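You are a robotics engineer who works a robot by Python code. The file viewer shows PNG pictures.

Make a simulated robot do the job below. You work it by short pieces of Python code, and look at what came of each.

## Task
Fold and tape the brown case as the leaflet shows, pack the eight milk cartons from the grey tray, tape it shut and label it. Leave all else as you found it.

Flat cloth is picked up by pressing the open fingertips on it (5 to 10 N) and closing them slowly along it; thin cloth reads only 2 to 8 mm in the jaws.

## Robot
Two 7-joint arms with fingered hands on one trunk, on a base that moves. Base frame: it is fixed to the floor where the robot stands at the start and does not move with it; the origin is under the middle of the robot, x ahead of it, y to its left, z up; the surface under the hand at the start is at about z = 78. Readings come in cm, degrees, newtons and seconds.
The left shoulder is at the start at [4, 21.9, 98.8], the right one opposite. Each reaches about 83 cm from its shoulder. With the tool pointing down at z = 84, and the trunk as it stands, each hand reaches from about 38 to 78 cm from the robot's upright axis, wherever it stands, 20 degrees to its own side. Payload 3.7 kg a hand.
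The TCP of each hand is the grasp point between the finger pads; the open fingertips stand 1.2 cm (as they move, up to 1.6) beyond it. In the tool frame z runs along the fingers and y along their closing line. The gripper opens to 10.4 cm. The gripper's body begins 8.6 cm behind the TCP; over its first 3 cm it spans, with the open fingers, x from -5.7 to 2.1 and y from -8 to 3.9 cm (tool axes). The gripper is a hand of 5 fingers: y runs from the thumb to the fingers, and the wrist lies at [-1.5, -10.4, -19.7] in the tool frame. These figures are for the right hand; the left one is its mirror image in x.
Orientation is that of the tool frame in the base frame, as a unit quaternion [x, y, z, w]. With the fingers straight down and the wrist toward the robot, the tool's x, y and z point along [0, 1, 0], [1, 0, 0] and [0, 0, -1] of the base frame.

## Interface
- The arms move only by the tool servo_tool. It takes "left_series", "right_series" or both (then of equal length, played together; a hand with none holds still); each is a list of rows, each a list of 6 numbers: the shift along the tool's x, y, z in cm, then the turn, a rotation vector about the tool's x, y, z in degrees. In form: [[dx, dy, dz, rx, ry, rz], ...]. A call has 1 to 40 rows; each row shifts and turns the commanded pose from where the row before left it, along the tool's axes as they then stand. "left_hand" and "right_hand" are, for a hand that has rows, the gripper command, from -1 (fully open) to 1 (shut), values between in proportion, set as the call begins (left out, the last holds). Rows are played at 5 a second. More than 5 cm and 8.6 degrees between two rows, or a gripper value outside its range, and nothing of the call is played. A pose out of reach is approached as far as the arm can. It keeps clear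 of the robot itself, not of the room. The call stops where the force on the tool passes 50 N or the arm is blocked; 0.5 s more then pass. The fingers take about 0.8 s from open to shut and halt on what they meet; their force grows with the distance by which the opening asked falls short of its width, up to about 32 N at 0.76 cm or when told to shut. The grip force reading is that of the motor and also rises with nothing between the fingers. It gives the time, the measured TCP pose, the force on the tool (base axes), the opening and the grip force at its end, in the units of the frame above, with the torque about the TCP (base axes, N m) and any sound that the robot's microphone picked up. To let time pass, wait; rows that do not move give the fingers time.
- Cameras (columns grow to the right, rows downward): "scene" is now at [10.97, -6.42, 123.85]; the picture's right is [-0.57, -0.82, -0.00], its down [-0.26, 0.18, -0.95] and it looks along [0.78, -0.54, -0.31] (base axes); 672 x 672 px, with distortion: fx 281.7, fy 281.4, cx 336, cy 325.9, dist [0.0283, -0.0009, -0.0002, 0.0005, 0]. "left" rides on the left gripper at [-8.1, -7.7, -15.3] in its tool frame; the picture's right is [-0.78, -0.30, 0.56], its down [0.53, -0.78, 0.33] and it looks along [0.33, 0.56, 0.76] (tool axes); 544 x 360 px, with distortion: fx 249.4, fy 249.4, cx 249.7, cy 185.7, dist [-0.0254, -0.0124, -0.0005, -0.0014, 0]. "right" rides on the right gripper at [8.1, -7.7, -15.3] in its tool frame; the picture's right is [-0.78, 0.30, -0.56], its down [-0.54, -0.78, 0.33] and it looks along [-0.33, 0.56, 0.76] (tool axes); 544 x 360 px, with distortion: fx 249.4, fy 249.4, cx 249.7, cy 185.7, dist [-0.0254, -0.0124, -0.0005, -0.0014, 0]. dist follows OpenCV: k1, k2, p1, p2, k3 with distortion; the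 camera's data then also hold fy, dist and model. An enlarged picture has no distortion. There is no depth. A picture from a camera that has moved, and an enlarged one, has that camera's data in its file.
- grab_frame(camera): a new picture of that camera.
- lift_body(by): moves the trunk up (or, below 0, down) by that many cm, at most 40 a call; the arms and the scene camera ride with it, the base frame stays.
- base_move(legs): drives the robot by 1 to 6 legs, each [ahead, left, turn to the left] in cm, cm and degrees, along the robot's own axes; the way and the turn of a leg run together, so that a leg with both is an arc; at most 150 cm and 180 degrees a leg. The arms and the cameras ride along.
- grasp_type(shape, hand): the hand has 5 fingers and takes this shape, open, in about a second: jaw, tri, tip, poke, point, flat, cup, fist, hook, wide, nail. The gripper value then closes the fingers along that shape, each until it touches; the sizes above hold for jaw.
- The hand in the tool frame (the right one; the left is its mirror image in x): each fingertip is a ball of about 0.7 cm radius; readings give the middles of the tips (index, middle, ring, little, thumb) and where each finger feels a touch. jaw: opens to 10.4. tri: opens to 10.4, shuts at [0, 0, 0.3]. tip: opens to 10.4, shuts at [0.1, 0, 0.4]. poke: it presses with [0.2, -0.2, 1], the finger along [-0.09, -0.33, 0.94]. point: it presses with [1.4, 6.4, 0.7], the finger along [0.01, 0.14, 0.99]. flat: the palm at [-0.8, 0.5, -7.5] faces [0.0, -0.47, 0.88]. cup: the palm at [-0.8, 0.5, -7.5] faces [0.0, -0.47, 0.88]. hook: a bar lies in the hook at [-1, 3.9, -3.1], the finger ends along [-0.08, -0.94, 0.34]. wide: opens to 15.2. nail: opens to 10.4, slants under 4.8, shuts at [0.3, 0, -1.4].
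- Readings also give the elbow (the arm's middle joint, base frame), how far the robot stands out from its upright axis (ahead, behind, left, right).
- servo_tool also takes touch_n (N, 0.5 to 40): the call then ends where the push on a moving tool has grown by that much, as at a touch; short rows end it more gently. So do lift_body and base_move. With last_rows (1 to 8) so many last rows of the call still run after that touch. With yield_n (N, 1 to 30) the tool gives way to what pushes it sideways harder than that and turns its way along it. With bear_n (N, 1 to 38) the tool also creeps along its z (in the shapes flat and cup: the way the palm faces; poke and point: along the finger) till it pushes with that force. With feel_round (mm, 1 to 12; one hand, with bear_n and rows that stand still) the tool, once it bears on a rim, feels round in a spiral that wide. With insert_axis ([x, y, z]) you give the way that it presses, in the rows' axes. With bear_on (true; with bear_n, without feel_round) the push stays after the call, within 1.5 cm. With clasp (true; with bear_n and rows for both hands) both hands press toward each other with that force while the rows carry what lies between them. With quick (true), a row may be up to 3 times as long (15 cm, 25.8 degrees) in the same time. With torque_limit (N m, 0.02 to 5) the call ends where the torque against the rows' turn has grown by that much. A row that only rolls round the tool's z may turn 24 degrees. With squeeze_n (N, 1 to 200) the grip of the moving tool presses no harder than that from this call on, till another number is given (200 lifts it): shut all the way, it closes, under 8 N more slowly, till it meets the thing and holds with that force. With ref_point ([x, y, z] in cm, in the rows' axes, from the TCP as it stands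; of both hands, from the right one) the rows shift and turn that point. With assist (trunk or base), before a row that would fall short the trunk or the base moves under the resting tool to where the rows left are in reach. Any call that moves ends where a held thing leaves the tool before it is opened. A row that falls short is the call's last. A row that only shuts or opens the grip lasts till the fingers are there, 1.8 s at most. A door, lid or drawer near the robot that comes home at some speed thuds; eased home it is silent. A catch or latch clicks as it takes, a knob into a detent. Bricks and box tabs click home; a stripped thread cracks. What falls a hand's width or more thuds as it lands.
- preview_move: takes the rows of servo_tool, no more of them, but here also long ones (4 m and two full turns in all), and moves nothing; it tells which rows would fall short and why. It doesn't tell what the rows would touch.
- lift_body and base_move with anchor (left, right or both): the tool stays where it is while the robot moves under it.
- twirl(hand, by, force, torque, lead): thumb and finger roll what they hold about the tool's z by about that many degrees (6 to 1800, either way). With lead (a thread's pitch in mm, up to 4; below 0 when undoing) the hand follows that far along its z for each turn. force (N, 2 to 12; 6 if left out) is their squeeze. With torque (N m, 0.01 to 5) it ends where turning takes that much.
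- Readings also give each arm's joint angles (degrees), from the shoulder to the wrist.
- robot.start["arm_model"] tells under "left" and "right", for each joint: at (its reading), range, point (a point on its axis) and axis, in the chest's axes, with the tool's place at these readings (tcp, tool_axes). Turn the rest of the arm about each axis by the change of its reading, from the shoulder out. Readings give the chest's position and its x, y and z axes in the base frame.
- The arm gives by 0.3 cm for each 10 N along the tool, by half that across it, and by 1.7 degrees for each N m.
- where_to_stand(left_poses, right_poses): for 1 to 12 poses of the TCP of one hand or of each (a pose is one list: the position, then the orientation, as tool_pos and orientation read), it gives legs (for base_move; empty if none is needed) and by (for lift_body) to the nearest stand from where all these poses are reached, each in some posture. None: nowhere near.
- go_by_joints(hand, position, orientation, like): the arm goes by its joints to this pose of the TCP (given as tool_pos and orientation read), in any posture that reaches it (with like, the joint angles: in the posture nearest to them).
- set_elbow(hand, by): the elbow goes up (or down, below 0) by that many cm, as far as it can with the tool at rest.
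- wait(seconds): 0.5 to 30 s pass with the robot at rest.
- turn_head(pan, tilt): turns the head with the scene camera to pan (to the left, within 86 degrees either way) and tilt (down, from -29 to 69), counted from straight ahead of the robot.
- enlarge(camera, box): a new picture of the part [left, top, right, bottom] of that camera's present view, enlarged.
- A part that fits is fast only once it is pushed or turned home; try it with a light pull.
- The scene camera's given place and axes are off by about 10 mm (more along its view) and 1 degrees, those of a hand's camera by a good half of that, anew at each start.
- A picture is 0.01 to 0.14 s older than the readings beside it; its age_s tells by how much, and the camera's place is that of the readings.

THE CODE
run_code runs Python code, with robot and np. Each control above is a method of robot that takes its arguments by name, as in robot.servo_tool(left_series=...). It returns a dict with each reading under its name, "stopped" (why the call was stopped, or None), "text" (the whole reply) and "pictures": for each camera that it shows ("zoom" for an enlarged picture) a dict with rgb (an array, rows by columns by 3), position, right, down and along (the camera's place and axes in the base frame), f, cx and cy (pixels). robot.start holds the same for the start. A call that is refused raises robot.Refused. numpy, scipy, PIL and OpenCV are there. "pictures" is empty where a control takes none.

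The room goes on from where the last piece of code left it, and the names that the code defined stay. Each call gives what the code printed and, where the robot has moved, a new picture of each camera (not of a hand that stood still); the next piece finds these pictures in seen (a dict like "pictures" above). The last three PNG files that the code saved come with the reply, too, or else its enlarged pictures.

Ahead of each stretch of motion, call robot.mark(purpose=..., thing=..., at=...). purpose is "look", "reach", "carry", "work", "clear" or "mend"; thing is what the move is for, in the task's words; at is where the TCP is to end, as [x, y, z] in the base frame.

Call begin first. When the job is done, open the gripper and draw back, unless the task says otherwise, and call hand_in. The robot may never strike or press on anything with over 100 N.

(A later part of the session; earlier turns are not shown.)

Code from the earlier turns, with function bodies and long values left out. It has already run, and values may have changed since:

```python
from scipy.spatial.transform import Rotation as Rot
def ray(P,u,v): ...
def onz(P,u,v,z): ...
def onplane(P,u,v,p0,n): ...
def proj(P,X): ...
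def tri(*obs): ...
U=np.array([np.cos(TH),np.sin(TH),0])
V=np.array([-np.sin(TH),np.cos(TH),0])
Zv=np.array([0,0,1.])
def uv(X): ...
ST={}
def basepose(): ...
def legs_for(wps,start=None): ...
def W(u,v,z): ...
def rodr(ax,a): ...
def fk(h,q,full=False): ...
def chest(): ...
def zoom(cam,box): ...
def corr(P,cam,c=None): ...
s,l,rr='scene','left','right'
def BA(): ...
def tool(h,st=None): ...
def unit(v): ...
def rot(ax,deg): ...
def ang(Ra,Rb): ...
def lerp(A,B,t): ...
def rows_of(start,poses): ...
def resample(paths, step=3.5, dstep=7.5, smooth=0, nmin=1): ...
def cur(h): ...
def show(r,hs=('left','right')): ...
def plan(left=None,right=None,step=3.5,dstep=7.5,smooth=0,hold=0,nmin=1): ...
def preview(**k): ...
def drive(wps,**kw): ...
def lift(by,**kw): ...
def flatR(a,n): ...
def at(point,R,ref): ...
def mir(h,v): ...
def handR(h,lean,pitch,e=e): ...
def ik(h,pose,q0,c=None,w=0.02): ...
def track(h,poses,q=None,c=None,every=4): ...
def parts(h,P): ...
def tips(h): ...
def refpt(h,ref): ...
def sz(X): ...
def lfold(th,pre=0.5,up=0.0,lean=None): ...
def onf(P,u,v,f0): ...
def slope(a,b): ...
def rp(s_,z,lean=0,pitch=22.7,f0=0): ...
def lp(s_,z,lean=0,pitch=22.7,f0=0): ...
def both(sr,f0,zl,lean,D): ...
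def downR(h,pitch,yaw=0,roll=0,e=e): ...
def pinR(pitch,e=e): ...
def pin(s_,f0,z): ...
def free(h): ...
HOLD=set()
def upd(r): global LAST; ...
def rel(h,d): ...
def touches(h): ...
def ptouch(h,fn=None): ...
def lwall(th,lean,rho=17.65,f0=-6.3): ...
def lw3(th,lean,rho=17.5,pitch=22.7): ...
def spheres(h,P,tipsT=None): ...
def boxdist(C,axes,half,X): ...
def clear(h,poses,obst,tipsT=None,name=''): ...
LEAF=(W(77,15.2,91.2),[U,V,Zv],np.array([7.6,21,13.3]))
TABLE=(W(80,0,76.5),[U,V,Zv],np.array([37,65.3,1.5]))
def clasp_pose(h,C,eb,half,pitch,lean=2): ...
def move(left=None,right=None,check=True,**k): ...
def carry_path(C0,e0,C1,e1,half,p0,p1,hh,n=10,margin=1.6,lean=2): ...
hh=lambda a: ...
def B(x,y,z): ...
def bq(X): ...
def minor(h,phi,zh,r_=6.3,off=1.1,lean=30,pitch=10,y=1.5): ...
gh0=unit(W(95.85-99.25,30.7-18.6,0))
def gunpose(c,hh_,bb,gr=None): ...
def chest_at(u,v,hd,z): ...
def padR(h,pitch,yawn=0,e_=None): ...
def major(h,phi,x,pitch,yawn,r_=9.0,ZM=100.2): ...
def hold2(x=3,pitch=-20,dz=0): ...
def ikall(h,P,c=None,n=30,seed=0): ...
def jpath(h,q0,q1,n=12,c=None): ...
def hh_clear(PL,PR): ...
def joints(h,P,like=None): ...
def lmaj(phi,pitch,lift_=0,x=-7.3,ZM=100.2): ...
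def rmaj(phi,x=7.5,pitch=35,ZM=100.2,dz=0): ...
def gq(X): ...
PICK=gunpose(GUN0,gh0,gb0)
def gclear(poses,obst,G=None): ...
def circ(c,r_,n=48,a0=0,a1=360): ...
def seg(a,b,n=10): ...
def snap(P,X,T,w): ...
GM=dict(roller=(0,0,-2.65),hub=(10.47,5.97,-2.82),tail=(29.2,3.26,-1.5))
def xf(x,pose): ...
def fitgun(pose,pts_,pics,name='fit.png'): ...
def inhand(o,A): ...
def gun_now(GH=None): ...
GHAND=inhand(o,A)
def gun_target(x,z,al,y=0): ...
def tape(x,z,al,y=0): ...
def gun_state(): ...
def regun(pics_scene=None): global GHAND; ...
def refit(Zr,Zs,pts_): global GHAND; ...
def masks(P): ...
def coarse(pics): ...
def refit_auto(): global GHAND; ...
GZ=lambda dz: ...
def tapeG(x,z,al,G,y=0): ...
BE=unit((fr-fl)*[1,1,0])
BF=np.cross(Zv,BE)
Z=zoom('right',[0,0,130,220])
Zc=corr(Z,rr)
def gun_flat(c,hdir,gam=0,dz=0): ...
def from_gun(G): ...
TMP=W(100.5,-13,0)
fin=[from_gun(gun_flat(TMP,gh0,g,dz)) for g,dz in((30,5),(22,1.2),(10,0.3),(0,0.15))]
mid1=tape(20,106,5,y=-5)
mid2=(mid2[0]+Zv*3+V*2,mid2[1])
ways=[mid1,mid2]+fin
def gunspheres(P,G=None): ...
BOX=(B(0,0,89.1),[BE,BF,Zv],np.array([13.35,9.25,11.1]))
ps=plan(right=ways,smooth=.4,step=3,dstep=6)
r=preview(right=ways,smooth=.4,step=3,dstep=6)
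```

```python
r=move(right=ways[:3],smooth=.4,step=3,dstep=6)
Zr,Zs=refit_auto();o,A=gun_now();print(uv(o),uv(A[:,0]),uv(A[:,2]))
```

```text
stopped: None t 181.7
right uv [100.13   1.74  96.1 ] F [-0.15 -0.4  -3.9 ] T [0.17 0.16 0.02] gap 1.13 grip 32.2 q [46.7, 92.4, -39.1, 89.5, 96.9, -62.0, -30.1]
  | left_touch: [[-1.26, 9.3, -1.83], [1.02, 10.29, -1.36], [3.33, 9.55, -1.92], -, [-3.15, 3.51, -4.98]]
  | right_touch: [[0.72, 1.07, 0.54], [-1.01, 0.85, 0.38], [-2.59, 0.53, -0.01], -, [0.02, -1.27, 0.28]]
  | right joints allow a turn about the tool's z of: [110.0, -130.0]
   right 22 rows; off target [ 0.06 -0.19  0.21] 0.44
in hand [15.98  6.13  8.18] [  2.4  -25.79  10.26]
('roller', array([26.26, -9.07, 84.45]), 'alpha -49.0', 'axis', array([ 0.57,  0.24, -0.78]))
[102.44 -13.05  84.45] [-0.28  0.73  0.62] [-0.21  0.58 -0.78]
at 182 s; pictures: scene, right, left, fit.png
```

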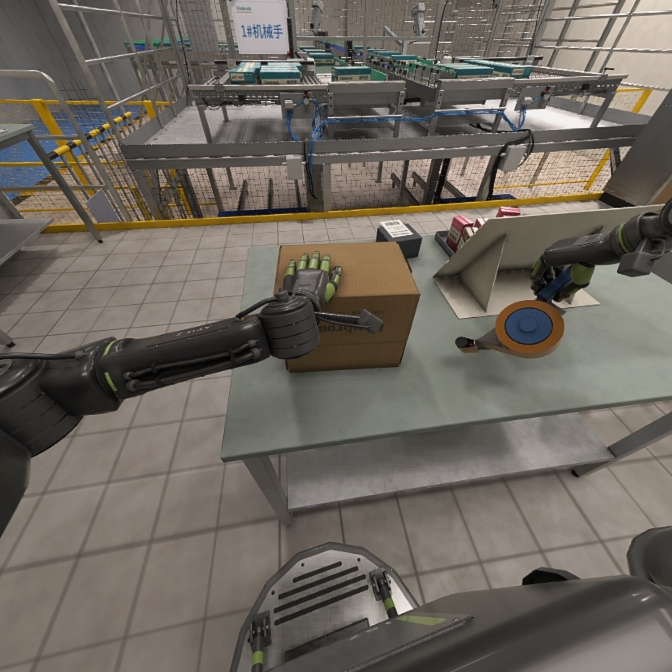

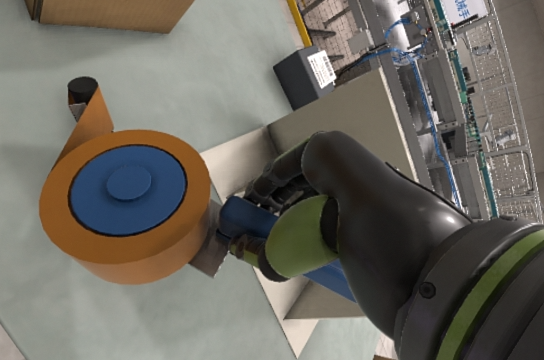

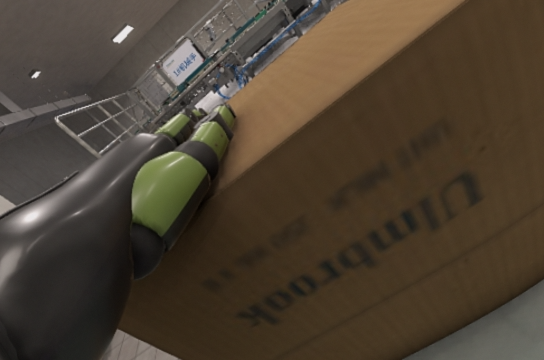

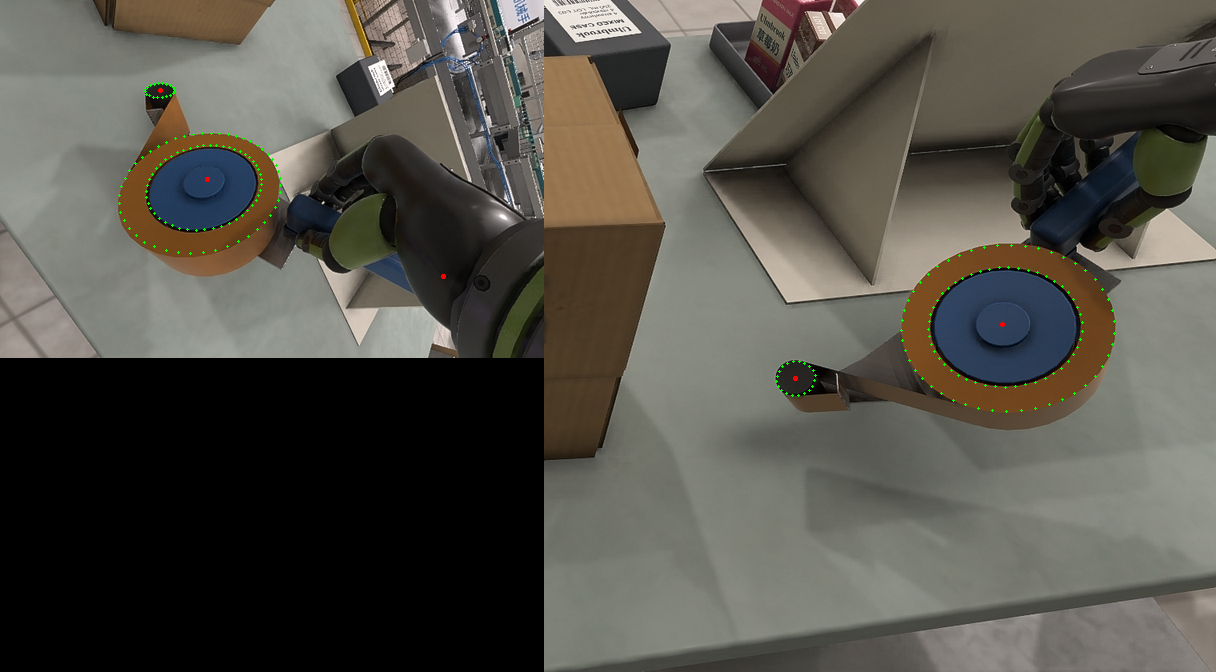

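```python
TMP=W(101.5,-13.5,0)
def from_gunG(G,GH): R=G[1]@GH[1].T;return (G[0]-R@GH[0],R)
def GY(d): Q=rot([0,1,0],d);return (Q@GHAND[0],Q@GHAND[1])
ways=[from_gunG(gun_flat(TMP,gh0,30,0.5),GHAND),from_gunG(gun_flat(TMP,gh0,15,0.1),GY(5)),from_gunG(gun_flat(TMP,gh0,0,0.1),GY(12))]
ps=plan(right=ways,smooth=.3,step=2,dstep=5);clear('right',ps['right'],[LEAF,TABLE]);print(uv(ways[-1][0]))
r=move(right=ways,smooth=.3,step=2,dstep=5,hold=1)
if r['right_wrist_force'][2]>-2.5:
    robot.mark(purpose='clear',thing='tape gun',at=list(cur('right')[0]+Zv*10))
    r=move(right=[cur('right')],nmin=3,right_hand=-0.2,check=False,quiet=True);HOLD.discard('right')
    r=move(right=[(cur('right')[0]+Zv*11-V*3,lerp(cur('right'),PICK,.7)[1])],step=3)
Zr=corr(zoom('right',[0,0,420,360]),rr);Zs=corr(zoom('scene',[440,280,620,410]),s)
```

```text
right [[10.5 10.6 10.5 10.2  9.9  9.6  9.4  9.3]
 [14.6 12.7 10.9  9.2  7.5  5.7  3.7  1.7]]
[99.46  5.36 81.02]
stopped: None t 184.0
right uv [99.49  5.26 81.12] F [-1.8  -0.39  0.4 ] T [-0.06 -0.08 -0.05] gap 1.06 grip 32.0 q [39.0, 76.4, -46.1, 50.6, 128.6, -63.2, -57.5]
  | left_touch: [[-1.19, 7.29, -3.16], [1.1, 10.35, -1.24], [3.3, 9.41, -1.82], -, [-3.28, 3.44, -5.0]]
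  | right_touch: [[0.73, 1.11, 0.44], [-0.93, 0.8, 0.37], [-2.53, 0.52, 0.14], -, [-0.12, -1.34, 0.29]]
  | right joints allow a turn about the tool's z of: [160.0, -20.0]
   right 9 rows; off target [ 0.03 -0.09  0.1 ] 0.71
stopped: None t 187.3
right uv [99.31  2.34 92.  ] F [ 0.61 -0.6  -0.1 ] T [-0.   -0.02  0.  ] gap 6.37 grip 0.0 q [43.0, 90.2, -42.7, 79.5, 109.2, -56.7, -25.7]
  | left_touch: [[-1.15, 9.27, -1.96], [1.12, 10.14, -1.5], [3.4, 9.61, -1.91], -, [-3.16, 3.51, -5.15]]
  | right joints allow a turn about the tool's z of: [180.0, -60.0]
   right 4 rows; off target [-0.15 -0.01 -0.02] 0.28
at 187 s; pictures: scene, right, 296_zoom.png, 297_zoom.png
```

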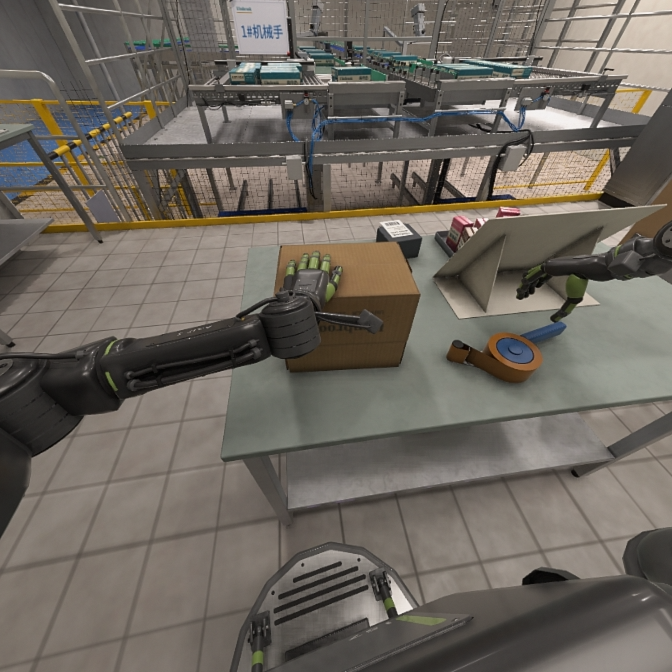

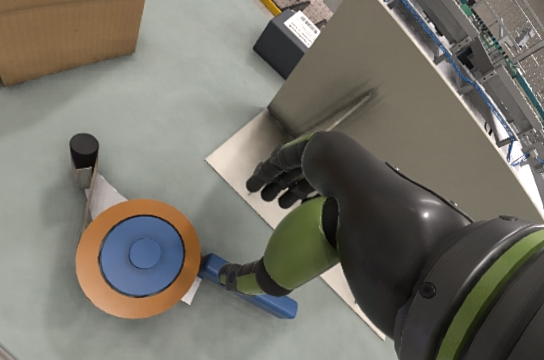

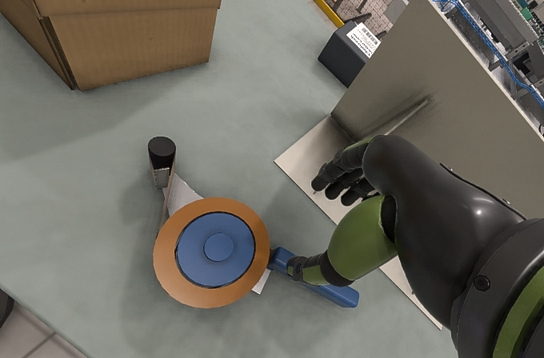

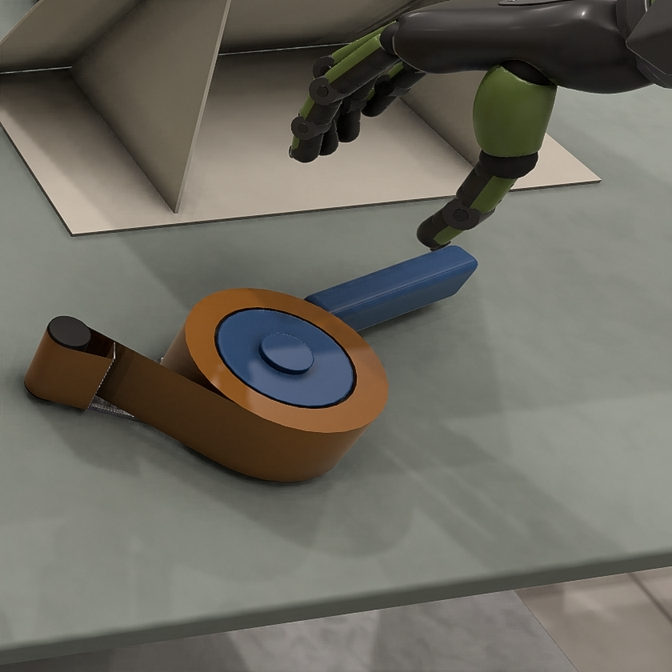

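```python
o,A=fitgun(gun_flat(TMP,gh0),[(Zs,'hub',288,352),(Zr,'hub',219,247),(Zs,'roller',69,331),(Zr,'roller',162,145),(Zs,'tail',466,253),(Zr,'tail',355,294)],[Zr,Zs]);print(uv(o),uv(A[:,0]),uv(A[:,2]))
G1=gun_flat(o,A[:,0]*[1,1,0])
GHAND=(np.array([10.47-0.6,5.97,-0.2]),np.diag([-1.,-1,1]))
PK=from_gun(G1);print(uv(PK[0]))
r=upd(robot.grasp_type(shape='wide',hand='right'));print(ST['right_fingertips'],ST['right_finger_gap'])
run=[tape(17,95.3,-45),tape(14.5,95.3,-45),tape(14.5,99.7,-40),tape(13.2,101.3,10),tape(3,101.3,35),tape(-13,101.3,50),tape(-14.5,99.7,95),tape(-14.5,95,100),tape(-14.5,95,35)]
ways=[(PK[0]+Zv*8,PK[1]),PK,(PK[0]+Zv*12,PK[1]),tape(24,100,-45,y=-6)]+run
r=preview(right=ways,step=5,dstep=12)
print([hh_clear(cur('left'),P) for P in run]);print([hh_clear(hold2(),P) for P in run]);clear('right',ways,[BOX,LEAF,TABLE])
```

```text
[101.01 -13.5   80.97] [-0.25  0.97 -0.01] [ 0.01 -0.   -1.  ]
[104.38  -2.47  80.7 ]
[[0.58, 8.0, -1.4], [-1.16, 8.05, -1.19], [-2.86, 7.98, -1.41], [-4.54, 7.52, -3.36], [0.0, -8.36, -1.44]] 15.13
39 rows; right hand would fall short: row 32 (row 32: the arm would meet the other arm; short by 0.8 cm and 3.0 degrees; another posture of the arm reaches the last pose; with assist the robot looks for a place from which the rows are in reach)
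right fingertips at the last pose, as now bent (base frame): [[58.3, -93.0, 101.5], [57.7, -93.7, 102.9], [57.4, -94.6, 104.3], [59.0, -96.1, 106.0], [64.5, -81.4, 111.3]]
[22.2, 19.7, 20.2, 13.2, 5.4, 2.7, 5.6, 4.7, -2.7]
[14.8, 12.6, 13.0, 9.1, 6.8, 11.3, 19.1, 17.4, 3.0]
 right [[19.7 19.2 19.8 16.9  8.6  6.3  8.5  9.   6.8  8.6  9.   8.9  3.7]
 [10.6 10.6 10.6 16.2  9.8  9.7  9.7 14.6 27.9 43.6 54.1 54.5 41.7]
 [11.1  3.1 15.1 10.8  6.1  6.1 11.5 25.  29.  27.  17.8 12.1 22.7]]
at 188 s; pictures: scene, right, fit.png
```

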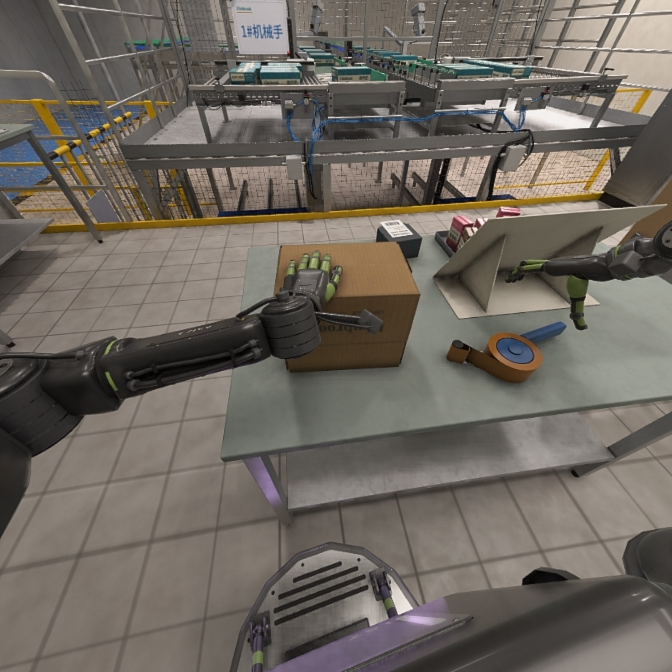

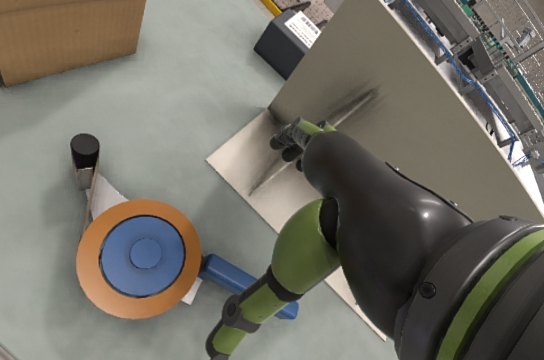

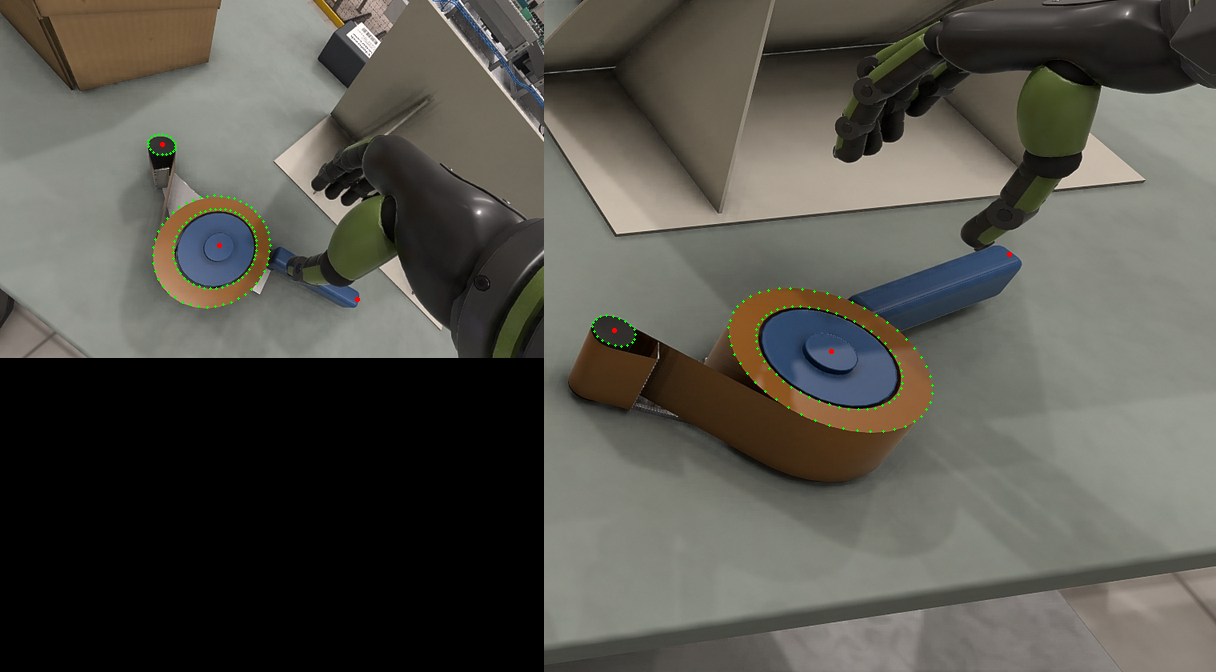

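```python
robot.mark(purpose='reach',thing='tape gun',at=list(PK[0]))
r=move(right=[(PK[0]+Zv*7,PK[1]),PK],step=2.5,smooth=.4,right_hand=-0.85,quiet=True)
r=move(right=[PK],nmin=1,right_hand=1,check=False);HOLD.add('right');print(ST['right_fingertips'],r.get('right_touch'))
```

```text
stopped: None t 191.3
right uv [104.55  -2.29  80.62] F [-1.73 -0.79 -0.5 ] T [ 0.01  0.   -0.01] gap 12.98 grip 0.1 q [30.4, 98.1, -56.5, 100.6, 95.2, -26.3, -4.3]
  | left_touch: [[-1.07, 9.32, -1.87], [1.09, 10.23, -1.39], -, [5.43, 6.8, -3.31], [-2.34, 0.29, -6.51]]
  | right_touch: [[0.5, 5.44, -2.67], -, -, -, -]
  | right joints allow a turn about the tool's z of: [0.0, 0.0]
   right 1 rows; off target [ 0.18  0.17 -0.08] 0.15
[[0.65, 6.68, -0.21], [-1.08, 6.91, -0.07], [-2.74, 6.96, -0.47], [-4.29, 6.39, -2.42], [0.04, -7.61, -0.69]] [[0.5, 5.44, -2.67], None, None, None, None]
at 191 s; pictures: scene, right
```

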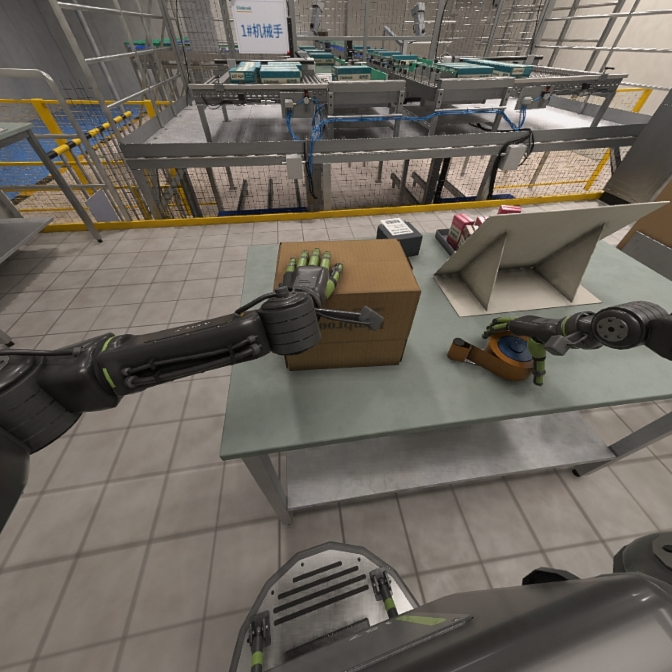

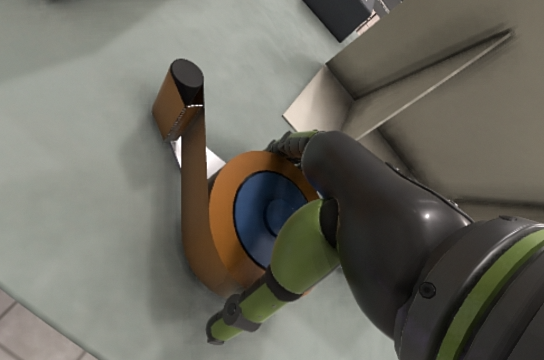

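```python
r=upd(robot.wait(seconds=0.5));show(r);print(ST['right_fingertips'],ST['chest position'])
Zr=corr(zoom('right',[120,40,420,360]),rr);Zs=corr(zoom('scene',[440,290,600,400]),s)
```

```text
stopped: None t 191.8
left uv [ 96.42 -44.04  94.23] F [ 0.01 -0.98  5.7 ] T [0.14 0.16 0.01] gap 0.0 grip 0.0 q [78.0, 10.2, -83.9, 101.8, 17.4, -77.0, 77.1]
right uv [104.58  -2.32  80.61] F [-1.45 -0.67 -0.3 ] T [0.01 0.05 0.02] gap 12.82 grip 0.1 q [30.3, 98.2, -56.6, 100.7, 95.2, -26.2, -4.3]
  | left_mean force: [-0.35, -0.52, 5.79]
  | left_touch: [[-1.19, 9.25, -1.97], [1.11, 10.26, -1.37], [3.32, 9.51, -1.9], -, [-3.31, 3.51, -5.06]]
  | right_mean force: [0.07, 0.17, 0.94]
  | right_touch: [-, [-1.11, 5.38, 0.51], -, -, -]
[[0.6, 6.78, -0.24], [-1.12, 6.04, 0.47], [-2.69, 6.14, -0.01], [-4.32, 5.59, -1.88], [-0.01, -7.74, -0.9]] [117.44, -105.91, 110.63]
at 192 s; pictures: scene, left, 307_zoom.png, 308_zoom.png
```

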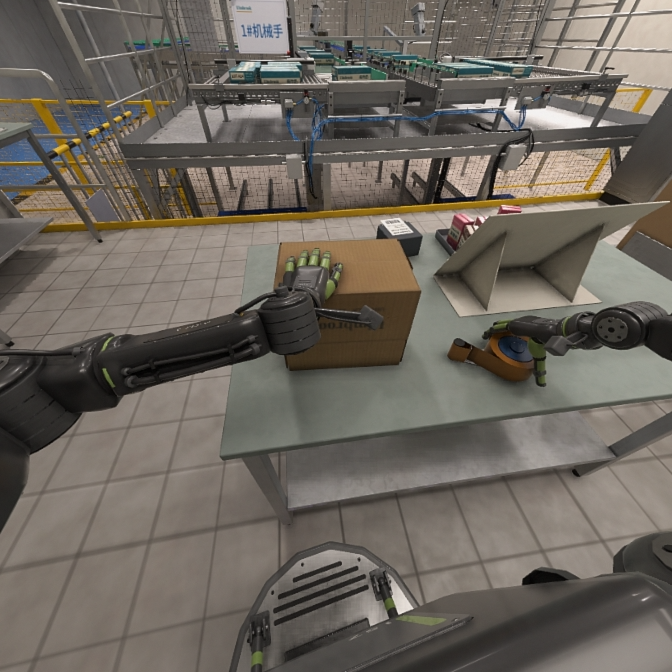

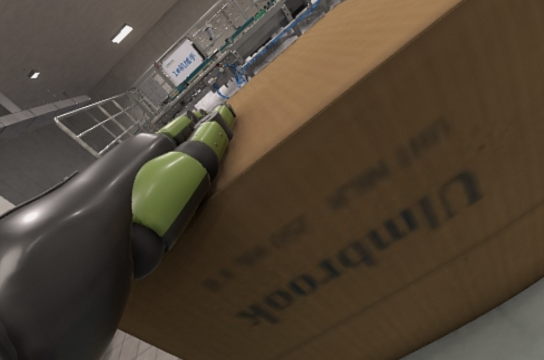

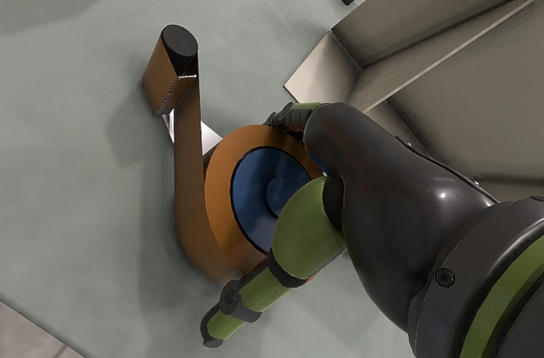

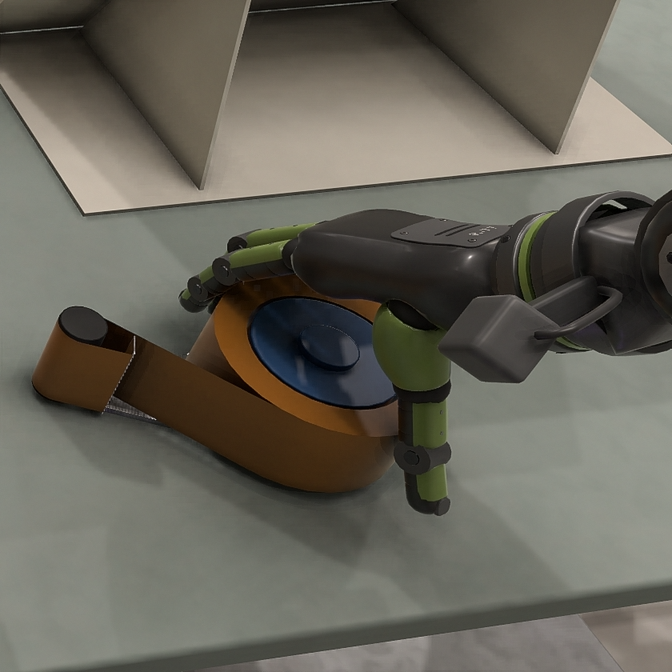

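```python
r=upd(robot.servo_tool(right_series=[[0,0,0,0,0,0]],right_hand=1));show(r,['right']);print(ST['right_fingertips'])
```

```text
stopped: None t 192.6
right uv [104.38  -2.21  80.89] F [1.01 2.11 4.7 ] T [-0.   -0.21  0.11] gap 11.33 grip 31.9 q [30.5, 98.2, -56.5, 100.6, 95.7, -26.7, -4.8]
  | left_mean force: [-0.2, -0.37, 5.41]
  | left_touch: [[-1.18, 9.33, -1.97], [1.07, 10.39, -1.46], [3.24, 9.47, -1.87], -, [-3.18, 3.48, -5.02]]
  | right_mean force: [-0.06, 0.47, 1.72]
  | right_touch: [[0.52, 5.34, -2.6], [-1.04, 5.36, 0.41], -, -, [0.18, -5.19, -2.61]]
  | right joints allow a turn about the tool's z of: [0.0, 0.0]
[[0.54, 6.02, 0.06], [-1.11, 5.84, 0.33], [-2.75, 5.68, 0.04], [-4.32, 5.59, -1.88], [0.13, -6.02, 0.02]]
at 193 s; pictures: scene, right, left
```

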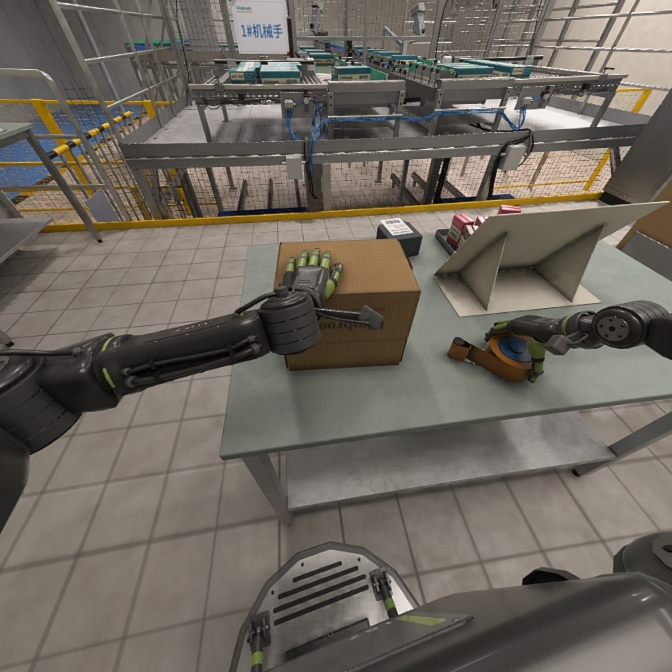

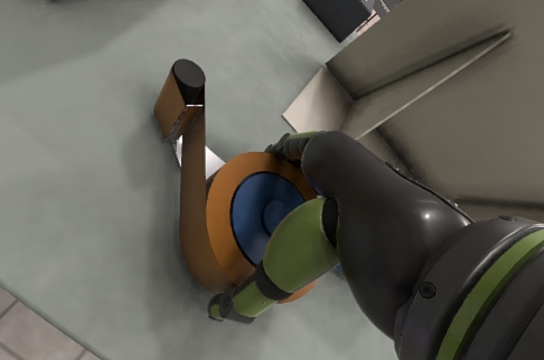

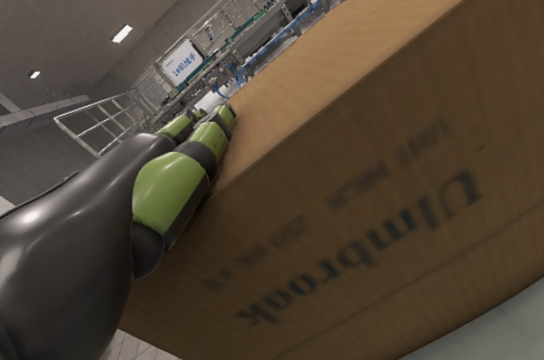

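```python
GHAND=inhand(*G1)
robot.mark(purpose='carry',thing='tape gun to the right end of the seam',at=list(tape(18,95.3,-45)[0]))
r=move(right=[rel('right',Zv*4)],step=2,hold=1);print(ST['right_fingertips'])
if r['right_wrist_force'][2]<-2.8:
    P0=cur('right');END=tape(18.5,95.3,-45)
    W1=lerp(P0,END,.4);W1=(W1[0]+Zv*6+V*1+U*1,W1[1]);W2=lerp(P0,END,.8);W2=(W2[0]+Zv*2.5+V*1.5,W2[1])
    ps=plan(right=[W1,W2,END],smooth=.4,step=3,dstep=6);gclear(ps['right'],[TABLE,LEAF,BOX]);clear('right',ps['right'],[LEAF,TABLE])
    r=preview(right=[W1,W2,END],smooth=.4,step=3,dstep=6)
```

```text
stopped: None t 193.7
right uv [104.59  -2.31  84.71] F [ 0.95 -0.88 -4.6 ] T [-0.05 -0.04  0.  ] gap 10.04 grip 32.2 q [32.6, 101.6, -53.4, 102.8, 98.7, -31.4, -5.0]
  | left_touch: [[-1.17, 9.28, -1.92], [1.12, 10.31, -1.41], [3.35, 9.51, -1.93], -, [-2.78, 3.11, -5.58]]
  | right_touch: [[0.69, 5.65, -2.66], [-1.13, 5.58, 0.38], [-2.49, 5.31, 0.02], [-4.1, 4.41, -2.45], [0.28, -4.88, -2.47]]
  | right joints allow a turn about the tool's z of: [0.0, -160.0]
   right 3 rows; off target [0.21 0.15 0.01] 0.15
[[0.78, 6.73, -0.16], [-1.06, 5.99, 0.4], [-2.75, 5.68, 0.04], [-4.37, 5.34, -1.69], [0.17, -5.95, 0.08]]
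gun [[ 5.3  6.8  8.2  9.7 11.  12.1 12.9 13.4 13.7 13.9 14.1 14.3 14.5 14.7 14.8 15. ]
 [10.1  9.3  8.7  8.2  7.8  7.5  7.2  7.   7.1  7.4  7.6  7.7  7.2  6.9  6.7  6.4]
 [10.5 10.2  9.8  9.5  9.1  8.8  8.5  8.1  7.8  7.4  7.1  6.7  6.2  5.5  4.7  3.9]]
 right [[12.3 11.9 11.5 11.1 10.8 10.5 10.2  9.8  9.5  9.1  8.8  8.7  8.6  8.7  9.   8.5]
 [ 7.1  8.4  9.7 11.1 12.2 13.1 13.8 14.2 14.3 14.4 14.4 12.7 11.1  9.4  7.8  6.2]]
16 rows; every row is in reach
right fingertips at the last pose, as now bent (base frame): [[79.3, -51.6, 102.3], [79.6, -49.8, 103.1], [80.6, -48.8, 104.0], [82.8, -48.3, 104.8], [83.5, -43.3, 93.7]]
at 194 s; pictures: scene, right
```

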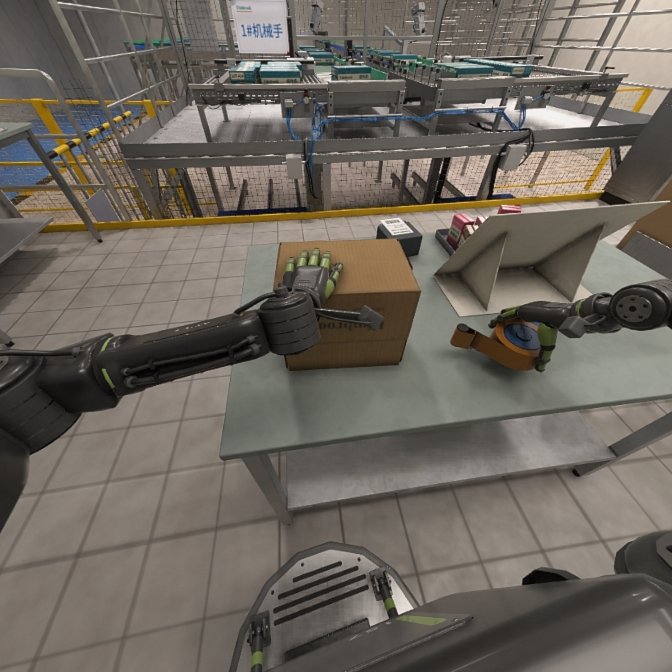

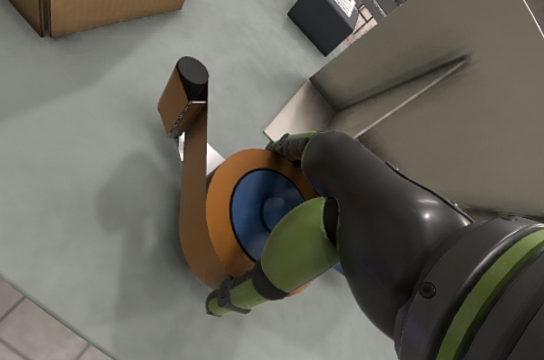

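```python
r=move(right=[W1,W2,END],smooth=.4,step=3,dstep=6,hold=1);print(ST['right_fingertips']);show(r,['left'])
Zr=corr(zoom('right',[60,0,420,360]),rr);Zs=corr(zoom('scene',[385,190,595,370]),s);Zb=corr(zoom('scene',[260,220,440,400]),s)
```

```text
stopped: None t 198.3
right uv [93.71 -8.63 97.97] F [ 0.43 -0.46 -4.5 ] T [-0.03 -0.01  0.  ] gap 10.05 grip 31.7 q [8.4, 86.7, -41.4, 97.9, 76.3, 57.3, -46.8]
  | left_touch: [[-1.17, 9.17, -1.87], [1.19, 10.31, -1.34], [3.24, 9.39, -1.71], -, [-2.31, 0.4, -6.45]]
  | right_touch: [[0.65, 5.47, -2.5], [-0.94, 5.51, 0.37], [-2.55, 5.18, -2.42], -, [0.29, -4.89, -2.53]]
  | right joints allow a turn about the tool's z of: [340.0, -260.0]
   right 17 rows; off target [ 0.09  0.19 -0.22] 0.35
[[0.69, 6.57, -0.05], [-0.96, 6.02, 0.37], [-2.71, 5.7, 0.11], [-4.31, 5.82, -2.01], [0.33, -5.91, 0.09]]
stopped: None t 198.3
left uv [ 96.42 -44.    94.25] F [-0.64 -0.29  6.5 ] T [ 0.07  0.27 -0.04] gap 9.6 grip 0.2 q [78.1, 10.2, -84.0, 102.0, 17.2, -77.2, 77.1]
  | left_touch: [[-1.17, 9.17, -1.87], [1.19, 10.31, -1.34], [3.24, 9.39, -1.71], -, [-2.31, 0.4, -6.45]]
  | right_touch: [[0.65, 5.47, -2.5], [-0.94, 5.51, 0.37], [-2.55, 5.18, -2.42], -, [0.29, -4.89, -2.53]]
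  | right joints allow a turn about the tool's z of: [340.0, -260.0]
at 198 s; pictures: scene, right, 318_zoom.png, 319_zoom.png, 320_zoom.png
```

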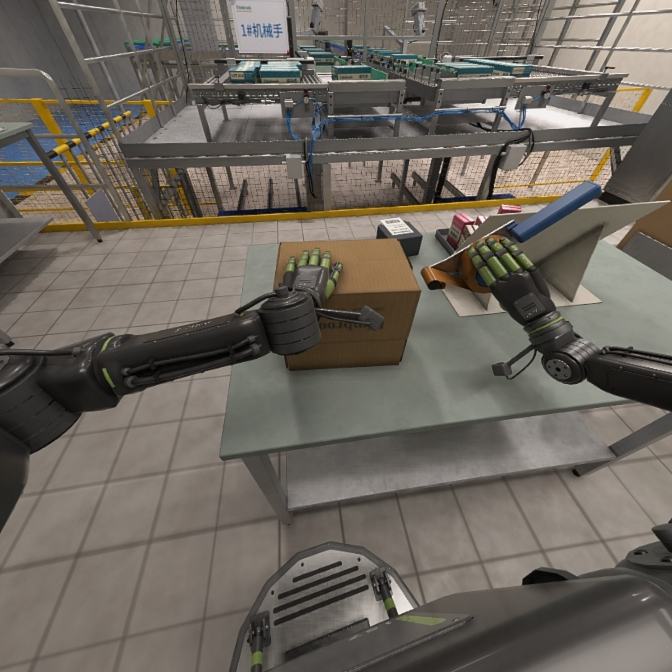

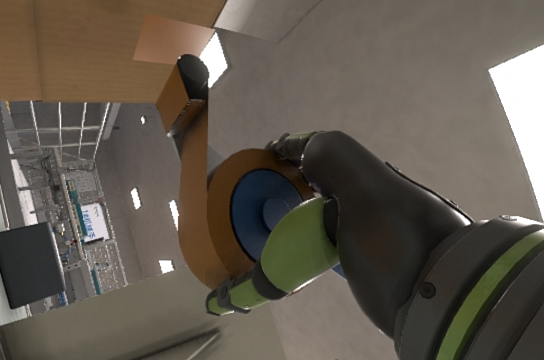

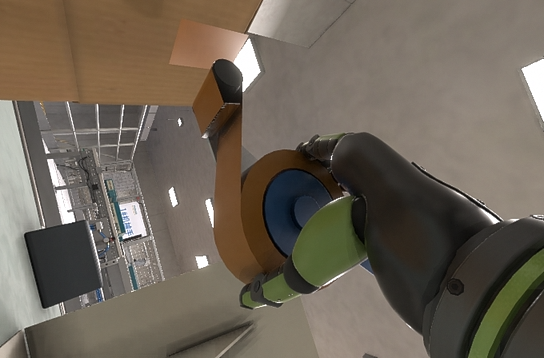

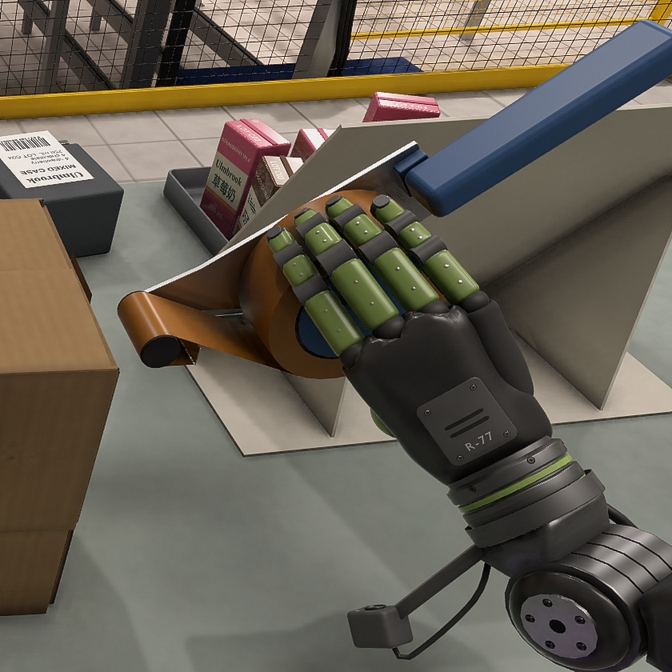

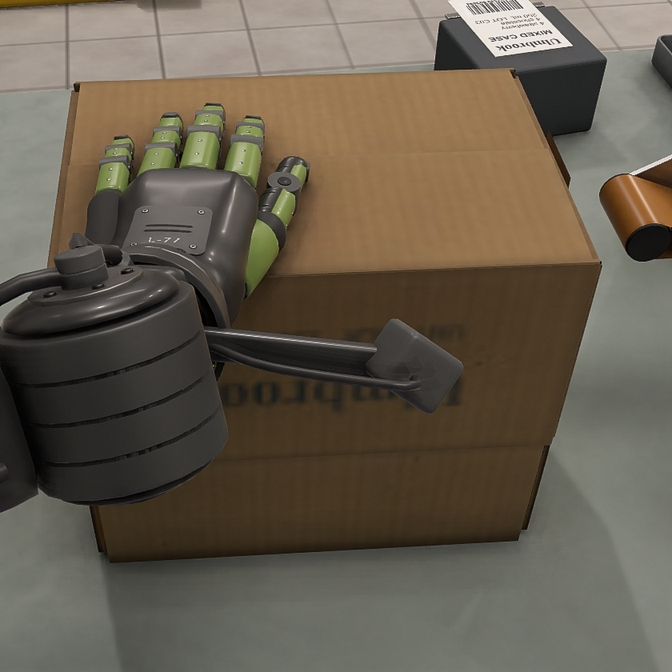

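```python
nr,fr,fl=[onz(Zb,*p,100.1) for p in[(597,261),(510,69),(80,82)]];print(bq(nr),bq(fr),bq(fl),ST['chest position'])
BC=(nr+fl)/2;BC[2]=0;BE=unit((fr-fl)*[1,1,0]);BF=np.cross(Zv,BE);print(uv(BC),uv(BE))
GC=[circ((10.47,5.97,-2.45),5.38,20,165,262),circ((10.47,5.97,-2.45),3.88,24,135,275),circ((0,0,-2.65),1.2,20)]
def refit2(pts_=None):
    global GHAND
    Zr=corr(zoom('right',[100,0,400,330]),rr);o,A=gun_now()
    Sn=corr(robot.grab_frame(camera='scene')['pictures']['scene'],s);c=proj(Sn,o+A@np.array([4,2,0]))[0]
    Zs=corr(zoom('scene',[max(0,c[0]-80),max(0,c[1]-80),min(672,c[0]+80),min(672,c[1]+80)]),s)
    pp=[(Zr,k,*proj(Zr,o+A@np.array(GM[k]))[0]) for k in('hub','roller')]+[(Zs,k,*proj(Zs,o+A@np.array(GM[k]))[0]) for k in('hub','tail','roller')]
    o,A=fitgun((o,A),pp,[Zr,Zs]);GHAND=inhand(o,A);print('in hand',GHAND[0],np.degrees(Rot.from_matrix(GHAND[1]@np.diag([-1.,-1,1])).as_rotvec()));print(gun_state())
print(GHAND[0])
o,A=gun_now();print(proj(Zr,o+A@np.array(GM['roller'])),proj(Zs,o+A@np.array(GM['roller'])),proj(Zs,o+A@np.array(GM['tail'])),bq(tri((Zr,227,74),(Zs,161,351))[0]))
o,A=fitgun(gun_now(),[(Zr,'roller',227,74),(Zs,'roller',161,351),(Zr,'hub',312,211),(Zs,'tail',*proj(Zs,o+A@np.array(GM['tail']))[0])],[Zr,Zs]);GHAND=inhand(o,A);print('in hand',GHAND[0],np.degrees(Rot.from_matrix(GHAND[1]@np.diag([-1.,-1,1])).as_rotvec()));print(gun_state())
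run=[tape(15.5,95.3,-45),tape(14.5,95.3,-45),tape(14.5,99.7,-40),tape(13.2,101.3,10),tape(3,101.3,35)]
r=preview(right=run,step=2,dstep=6);track('right',plan(right=run)['right'],every=2)
```

```text
[ 12.78  -9.11 100.1 ] [ 12.58   9.19 100.1 ] [-12.89   9.18 100.1 ] [117.49, -105.84, 110.52]
[ 91.68 -38.74   0.  ] [0.06 1.   0.  ]
[10.11  6.06 -0.06]
[[222.32  74.35]] [[162.49 362.34]] [[688.37  48.3 ]] [18.49 -2.5  95.8 ]
in hand [9.78 6.7  0.14] [-0.16  0.69  2.9 ]
('roller', array([18.52,  0.1 , 95.83]), 'alpha -48.1', 'axis', array([-0.  ,  1.  , -0.01]))
21 rows; every row is in reach
right fingertips at the last pose, as now bent (base frame): [[66.6, -75.6, 108.6], [65.8, -75.9, 110.2], [65.7, -76.8, 111.8], [67.1, -78.7, 112.9], [71.0, -67.1, 116.5]]
right 0 [ 10.  84. -41. 102.  78.  53. -56.] 0.0 elbow [138.   5. 106.]
right 2 [ 12.  93. -38. 109.  84.  45. -60.] 0.0 elbow [138.   5. 111.]
right 4 [ 15.  97. -33. 114.  85.  32. -70.] 0.0 elbow [139.   5. 114.]
right 6 [ 17.  97. -25. 118.  91.  14. -84.] 0.01 elbow [139.   5. 114.]
right 8 [ -2. 115.  -7. 120. 110.  15. -99.] 0.01 elbow [138.   2. 124.]
right 10 [ -11.  136.    0.  123.  134.   21. -115.] 0.01 elbow [135.  -5. 132.]
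right 12 [ -17.  147.   11.  123.  164.   21. -141.] 0.59 elbow [132. -11. 136.]
right 13 [ -20.  147.   15.  121.  164.   18. -146.] 3.3 elbow [131. -11. 135.]
at 198 s; pictures: scene, fit.png
```

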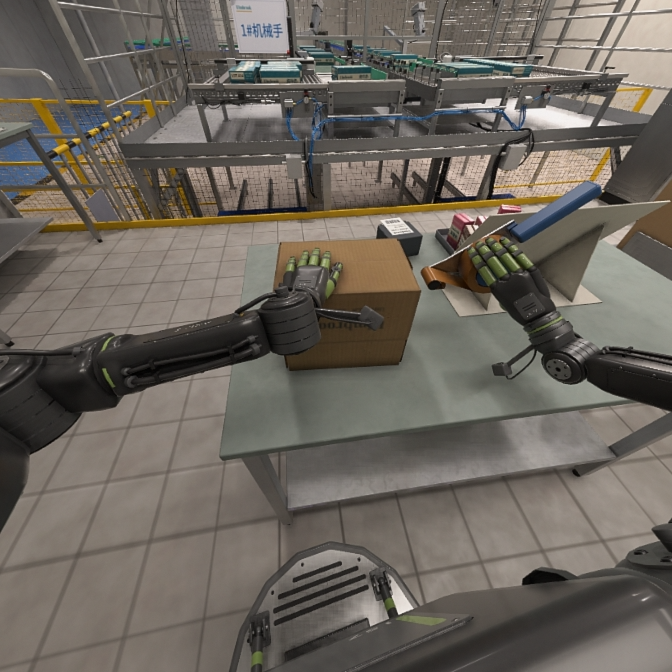

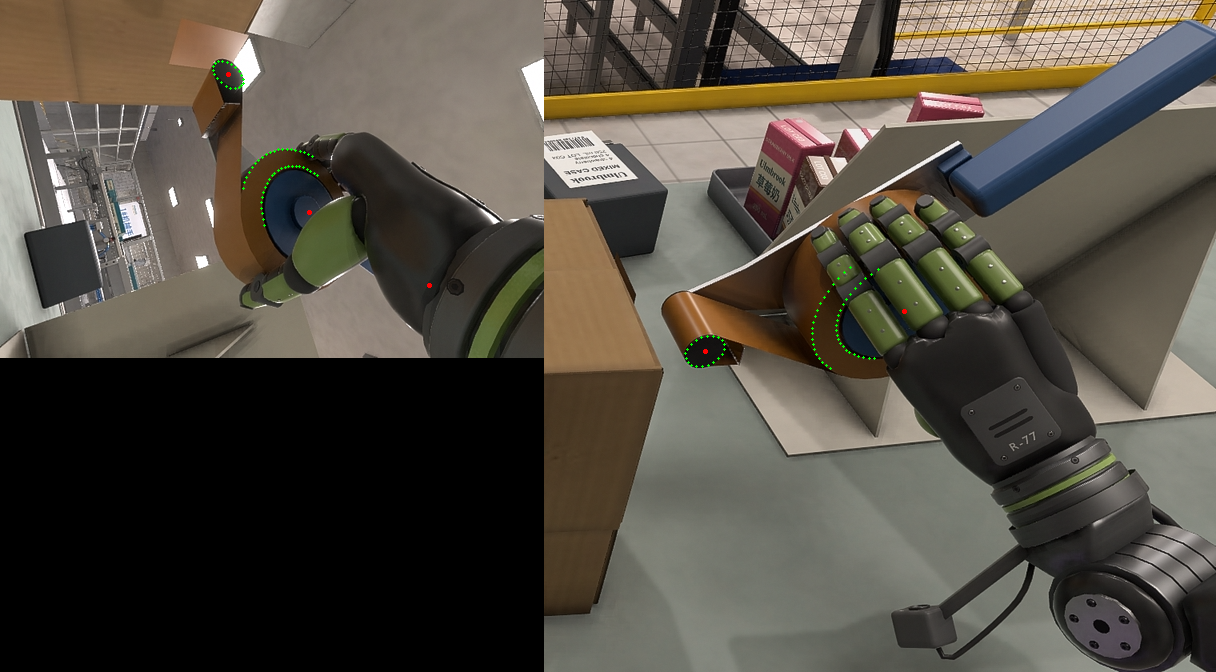

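```python
robot.mark(purpose='reach',thing='tape onto the right end wall',at=list(tape(14.5,95.3,-40)[0]))
c0=cur('right');r=upd(robot.set_elbow(hand='right',by=-18));show(r,['right']);print(uv(ST['right_elbow']))
run=[tape(15.5,95.3,-42),tape(14.5,95.3,-42),tape(14.5,99.7,-38),tape(13.2,101.3,10),tape(3,101.3,35),tape(-13,101.3,50),tape(-14.5,99.7,95),tape(-14.5,95,100)]
track('right',plan(right=run)['right'],every=2)
```

```text
stopped: None t 200.8
right uv [93.68 -8.58 97.99] F [ 0.17 -0.14 -4.7 ] T [-0.01  0.   -0.01] gap 10.04 grip 32.0 q [-11.4, 47.1, 18.5, 97.7, -0.2, 28.3, 4.0]
  | left_touch: [-, [0.98, 10.35, -1.38], [3.23, 9.53, -1.86], -, [-3.04, 3.34, -5.31]]
  | right_touch: [[0.74, 5.5, -2.53], [-1.02, 5.57, 0.34], [-2.47, 5.14, -2.44], -, [0.34, -4.95, -2.49]]
[143.49  -2.47  89.35]
right 0 [-11.  47.  16. 103.  -3.  23.   1.] 0.0 elbow [143.  -3.  89.]
right 2 [-12.  57.  18. 110.  -3.  14.   4.] 0.0 elbow [142.   0.  94.]
right 4 [-15.  70.  18. 114.  -5.   7.   4.] 0.0 elbow [141.   3. 100.]
right 6 [-36.  86.  37. 118.  -5.   0.   5.] 0.04 elbow [139.   5. 109.]
right 8 [-39.  92.  47. 120.  68. -14. -72.] 0.01 elbow [137.   5. 112.]
right 10 [-44. 105.  54. 123.  48. -25. -52.] 0.01 elbow [132.   3. 117.]
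right 12 [-46. 121.  57. 122.  46. -37. -45.] 0.0 elbow [127.  -2. 122.]
right 14 [-51. 135.  63. 118.  48. -46. -44.] 0.0 elbow [122.  -8. 125.]
right 16 [-61. 147.  76. 111.  50. -58. -50.] 0.06 elbow [118. -14. 123.]
right 18 [-66. 147.  82. 110.  51. -57. -59.] 5.95 elbow [117. -14. 122.]
right 20 [-66. 147.  80. 111.  54. -59. -71.] 10.33 elbow [117. -14. 121.]
right 22 [-66. 147.  78. 112.  55. -62. -82.] 14.62 elbow [117. -14. 121.]
right 24 [-66. 147.  76. 114.  55. -64. -93.] 19.02 elbow [117. -14. 121.]
right 26 [-66. 147.  69. 115.  52. -63. -94.] 21.64 elbow [117. -14. 121.]
at 201 s; pictures: scene, left
```

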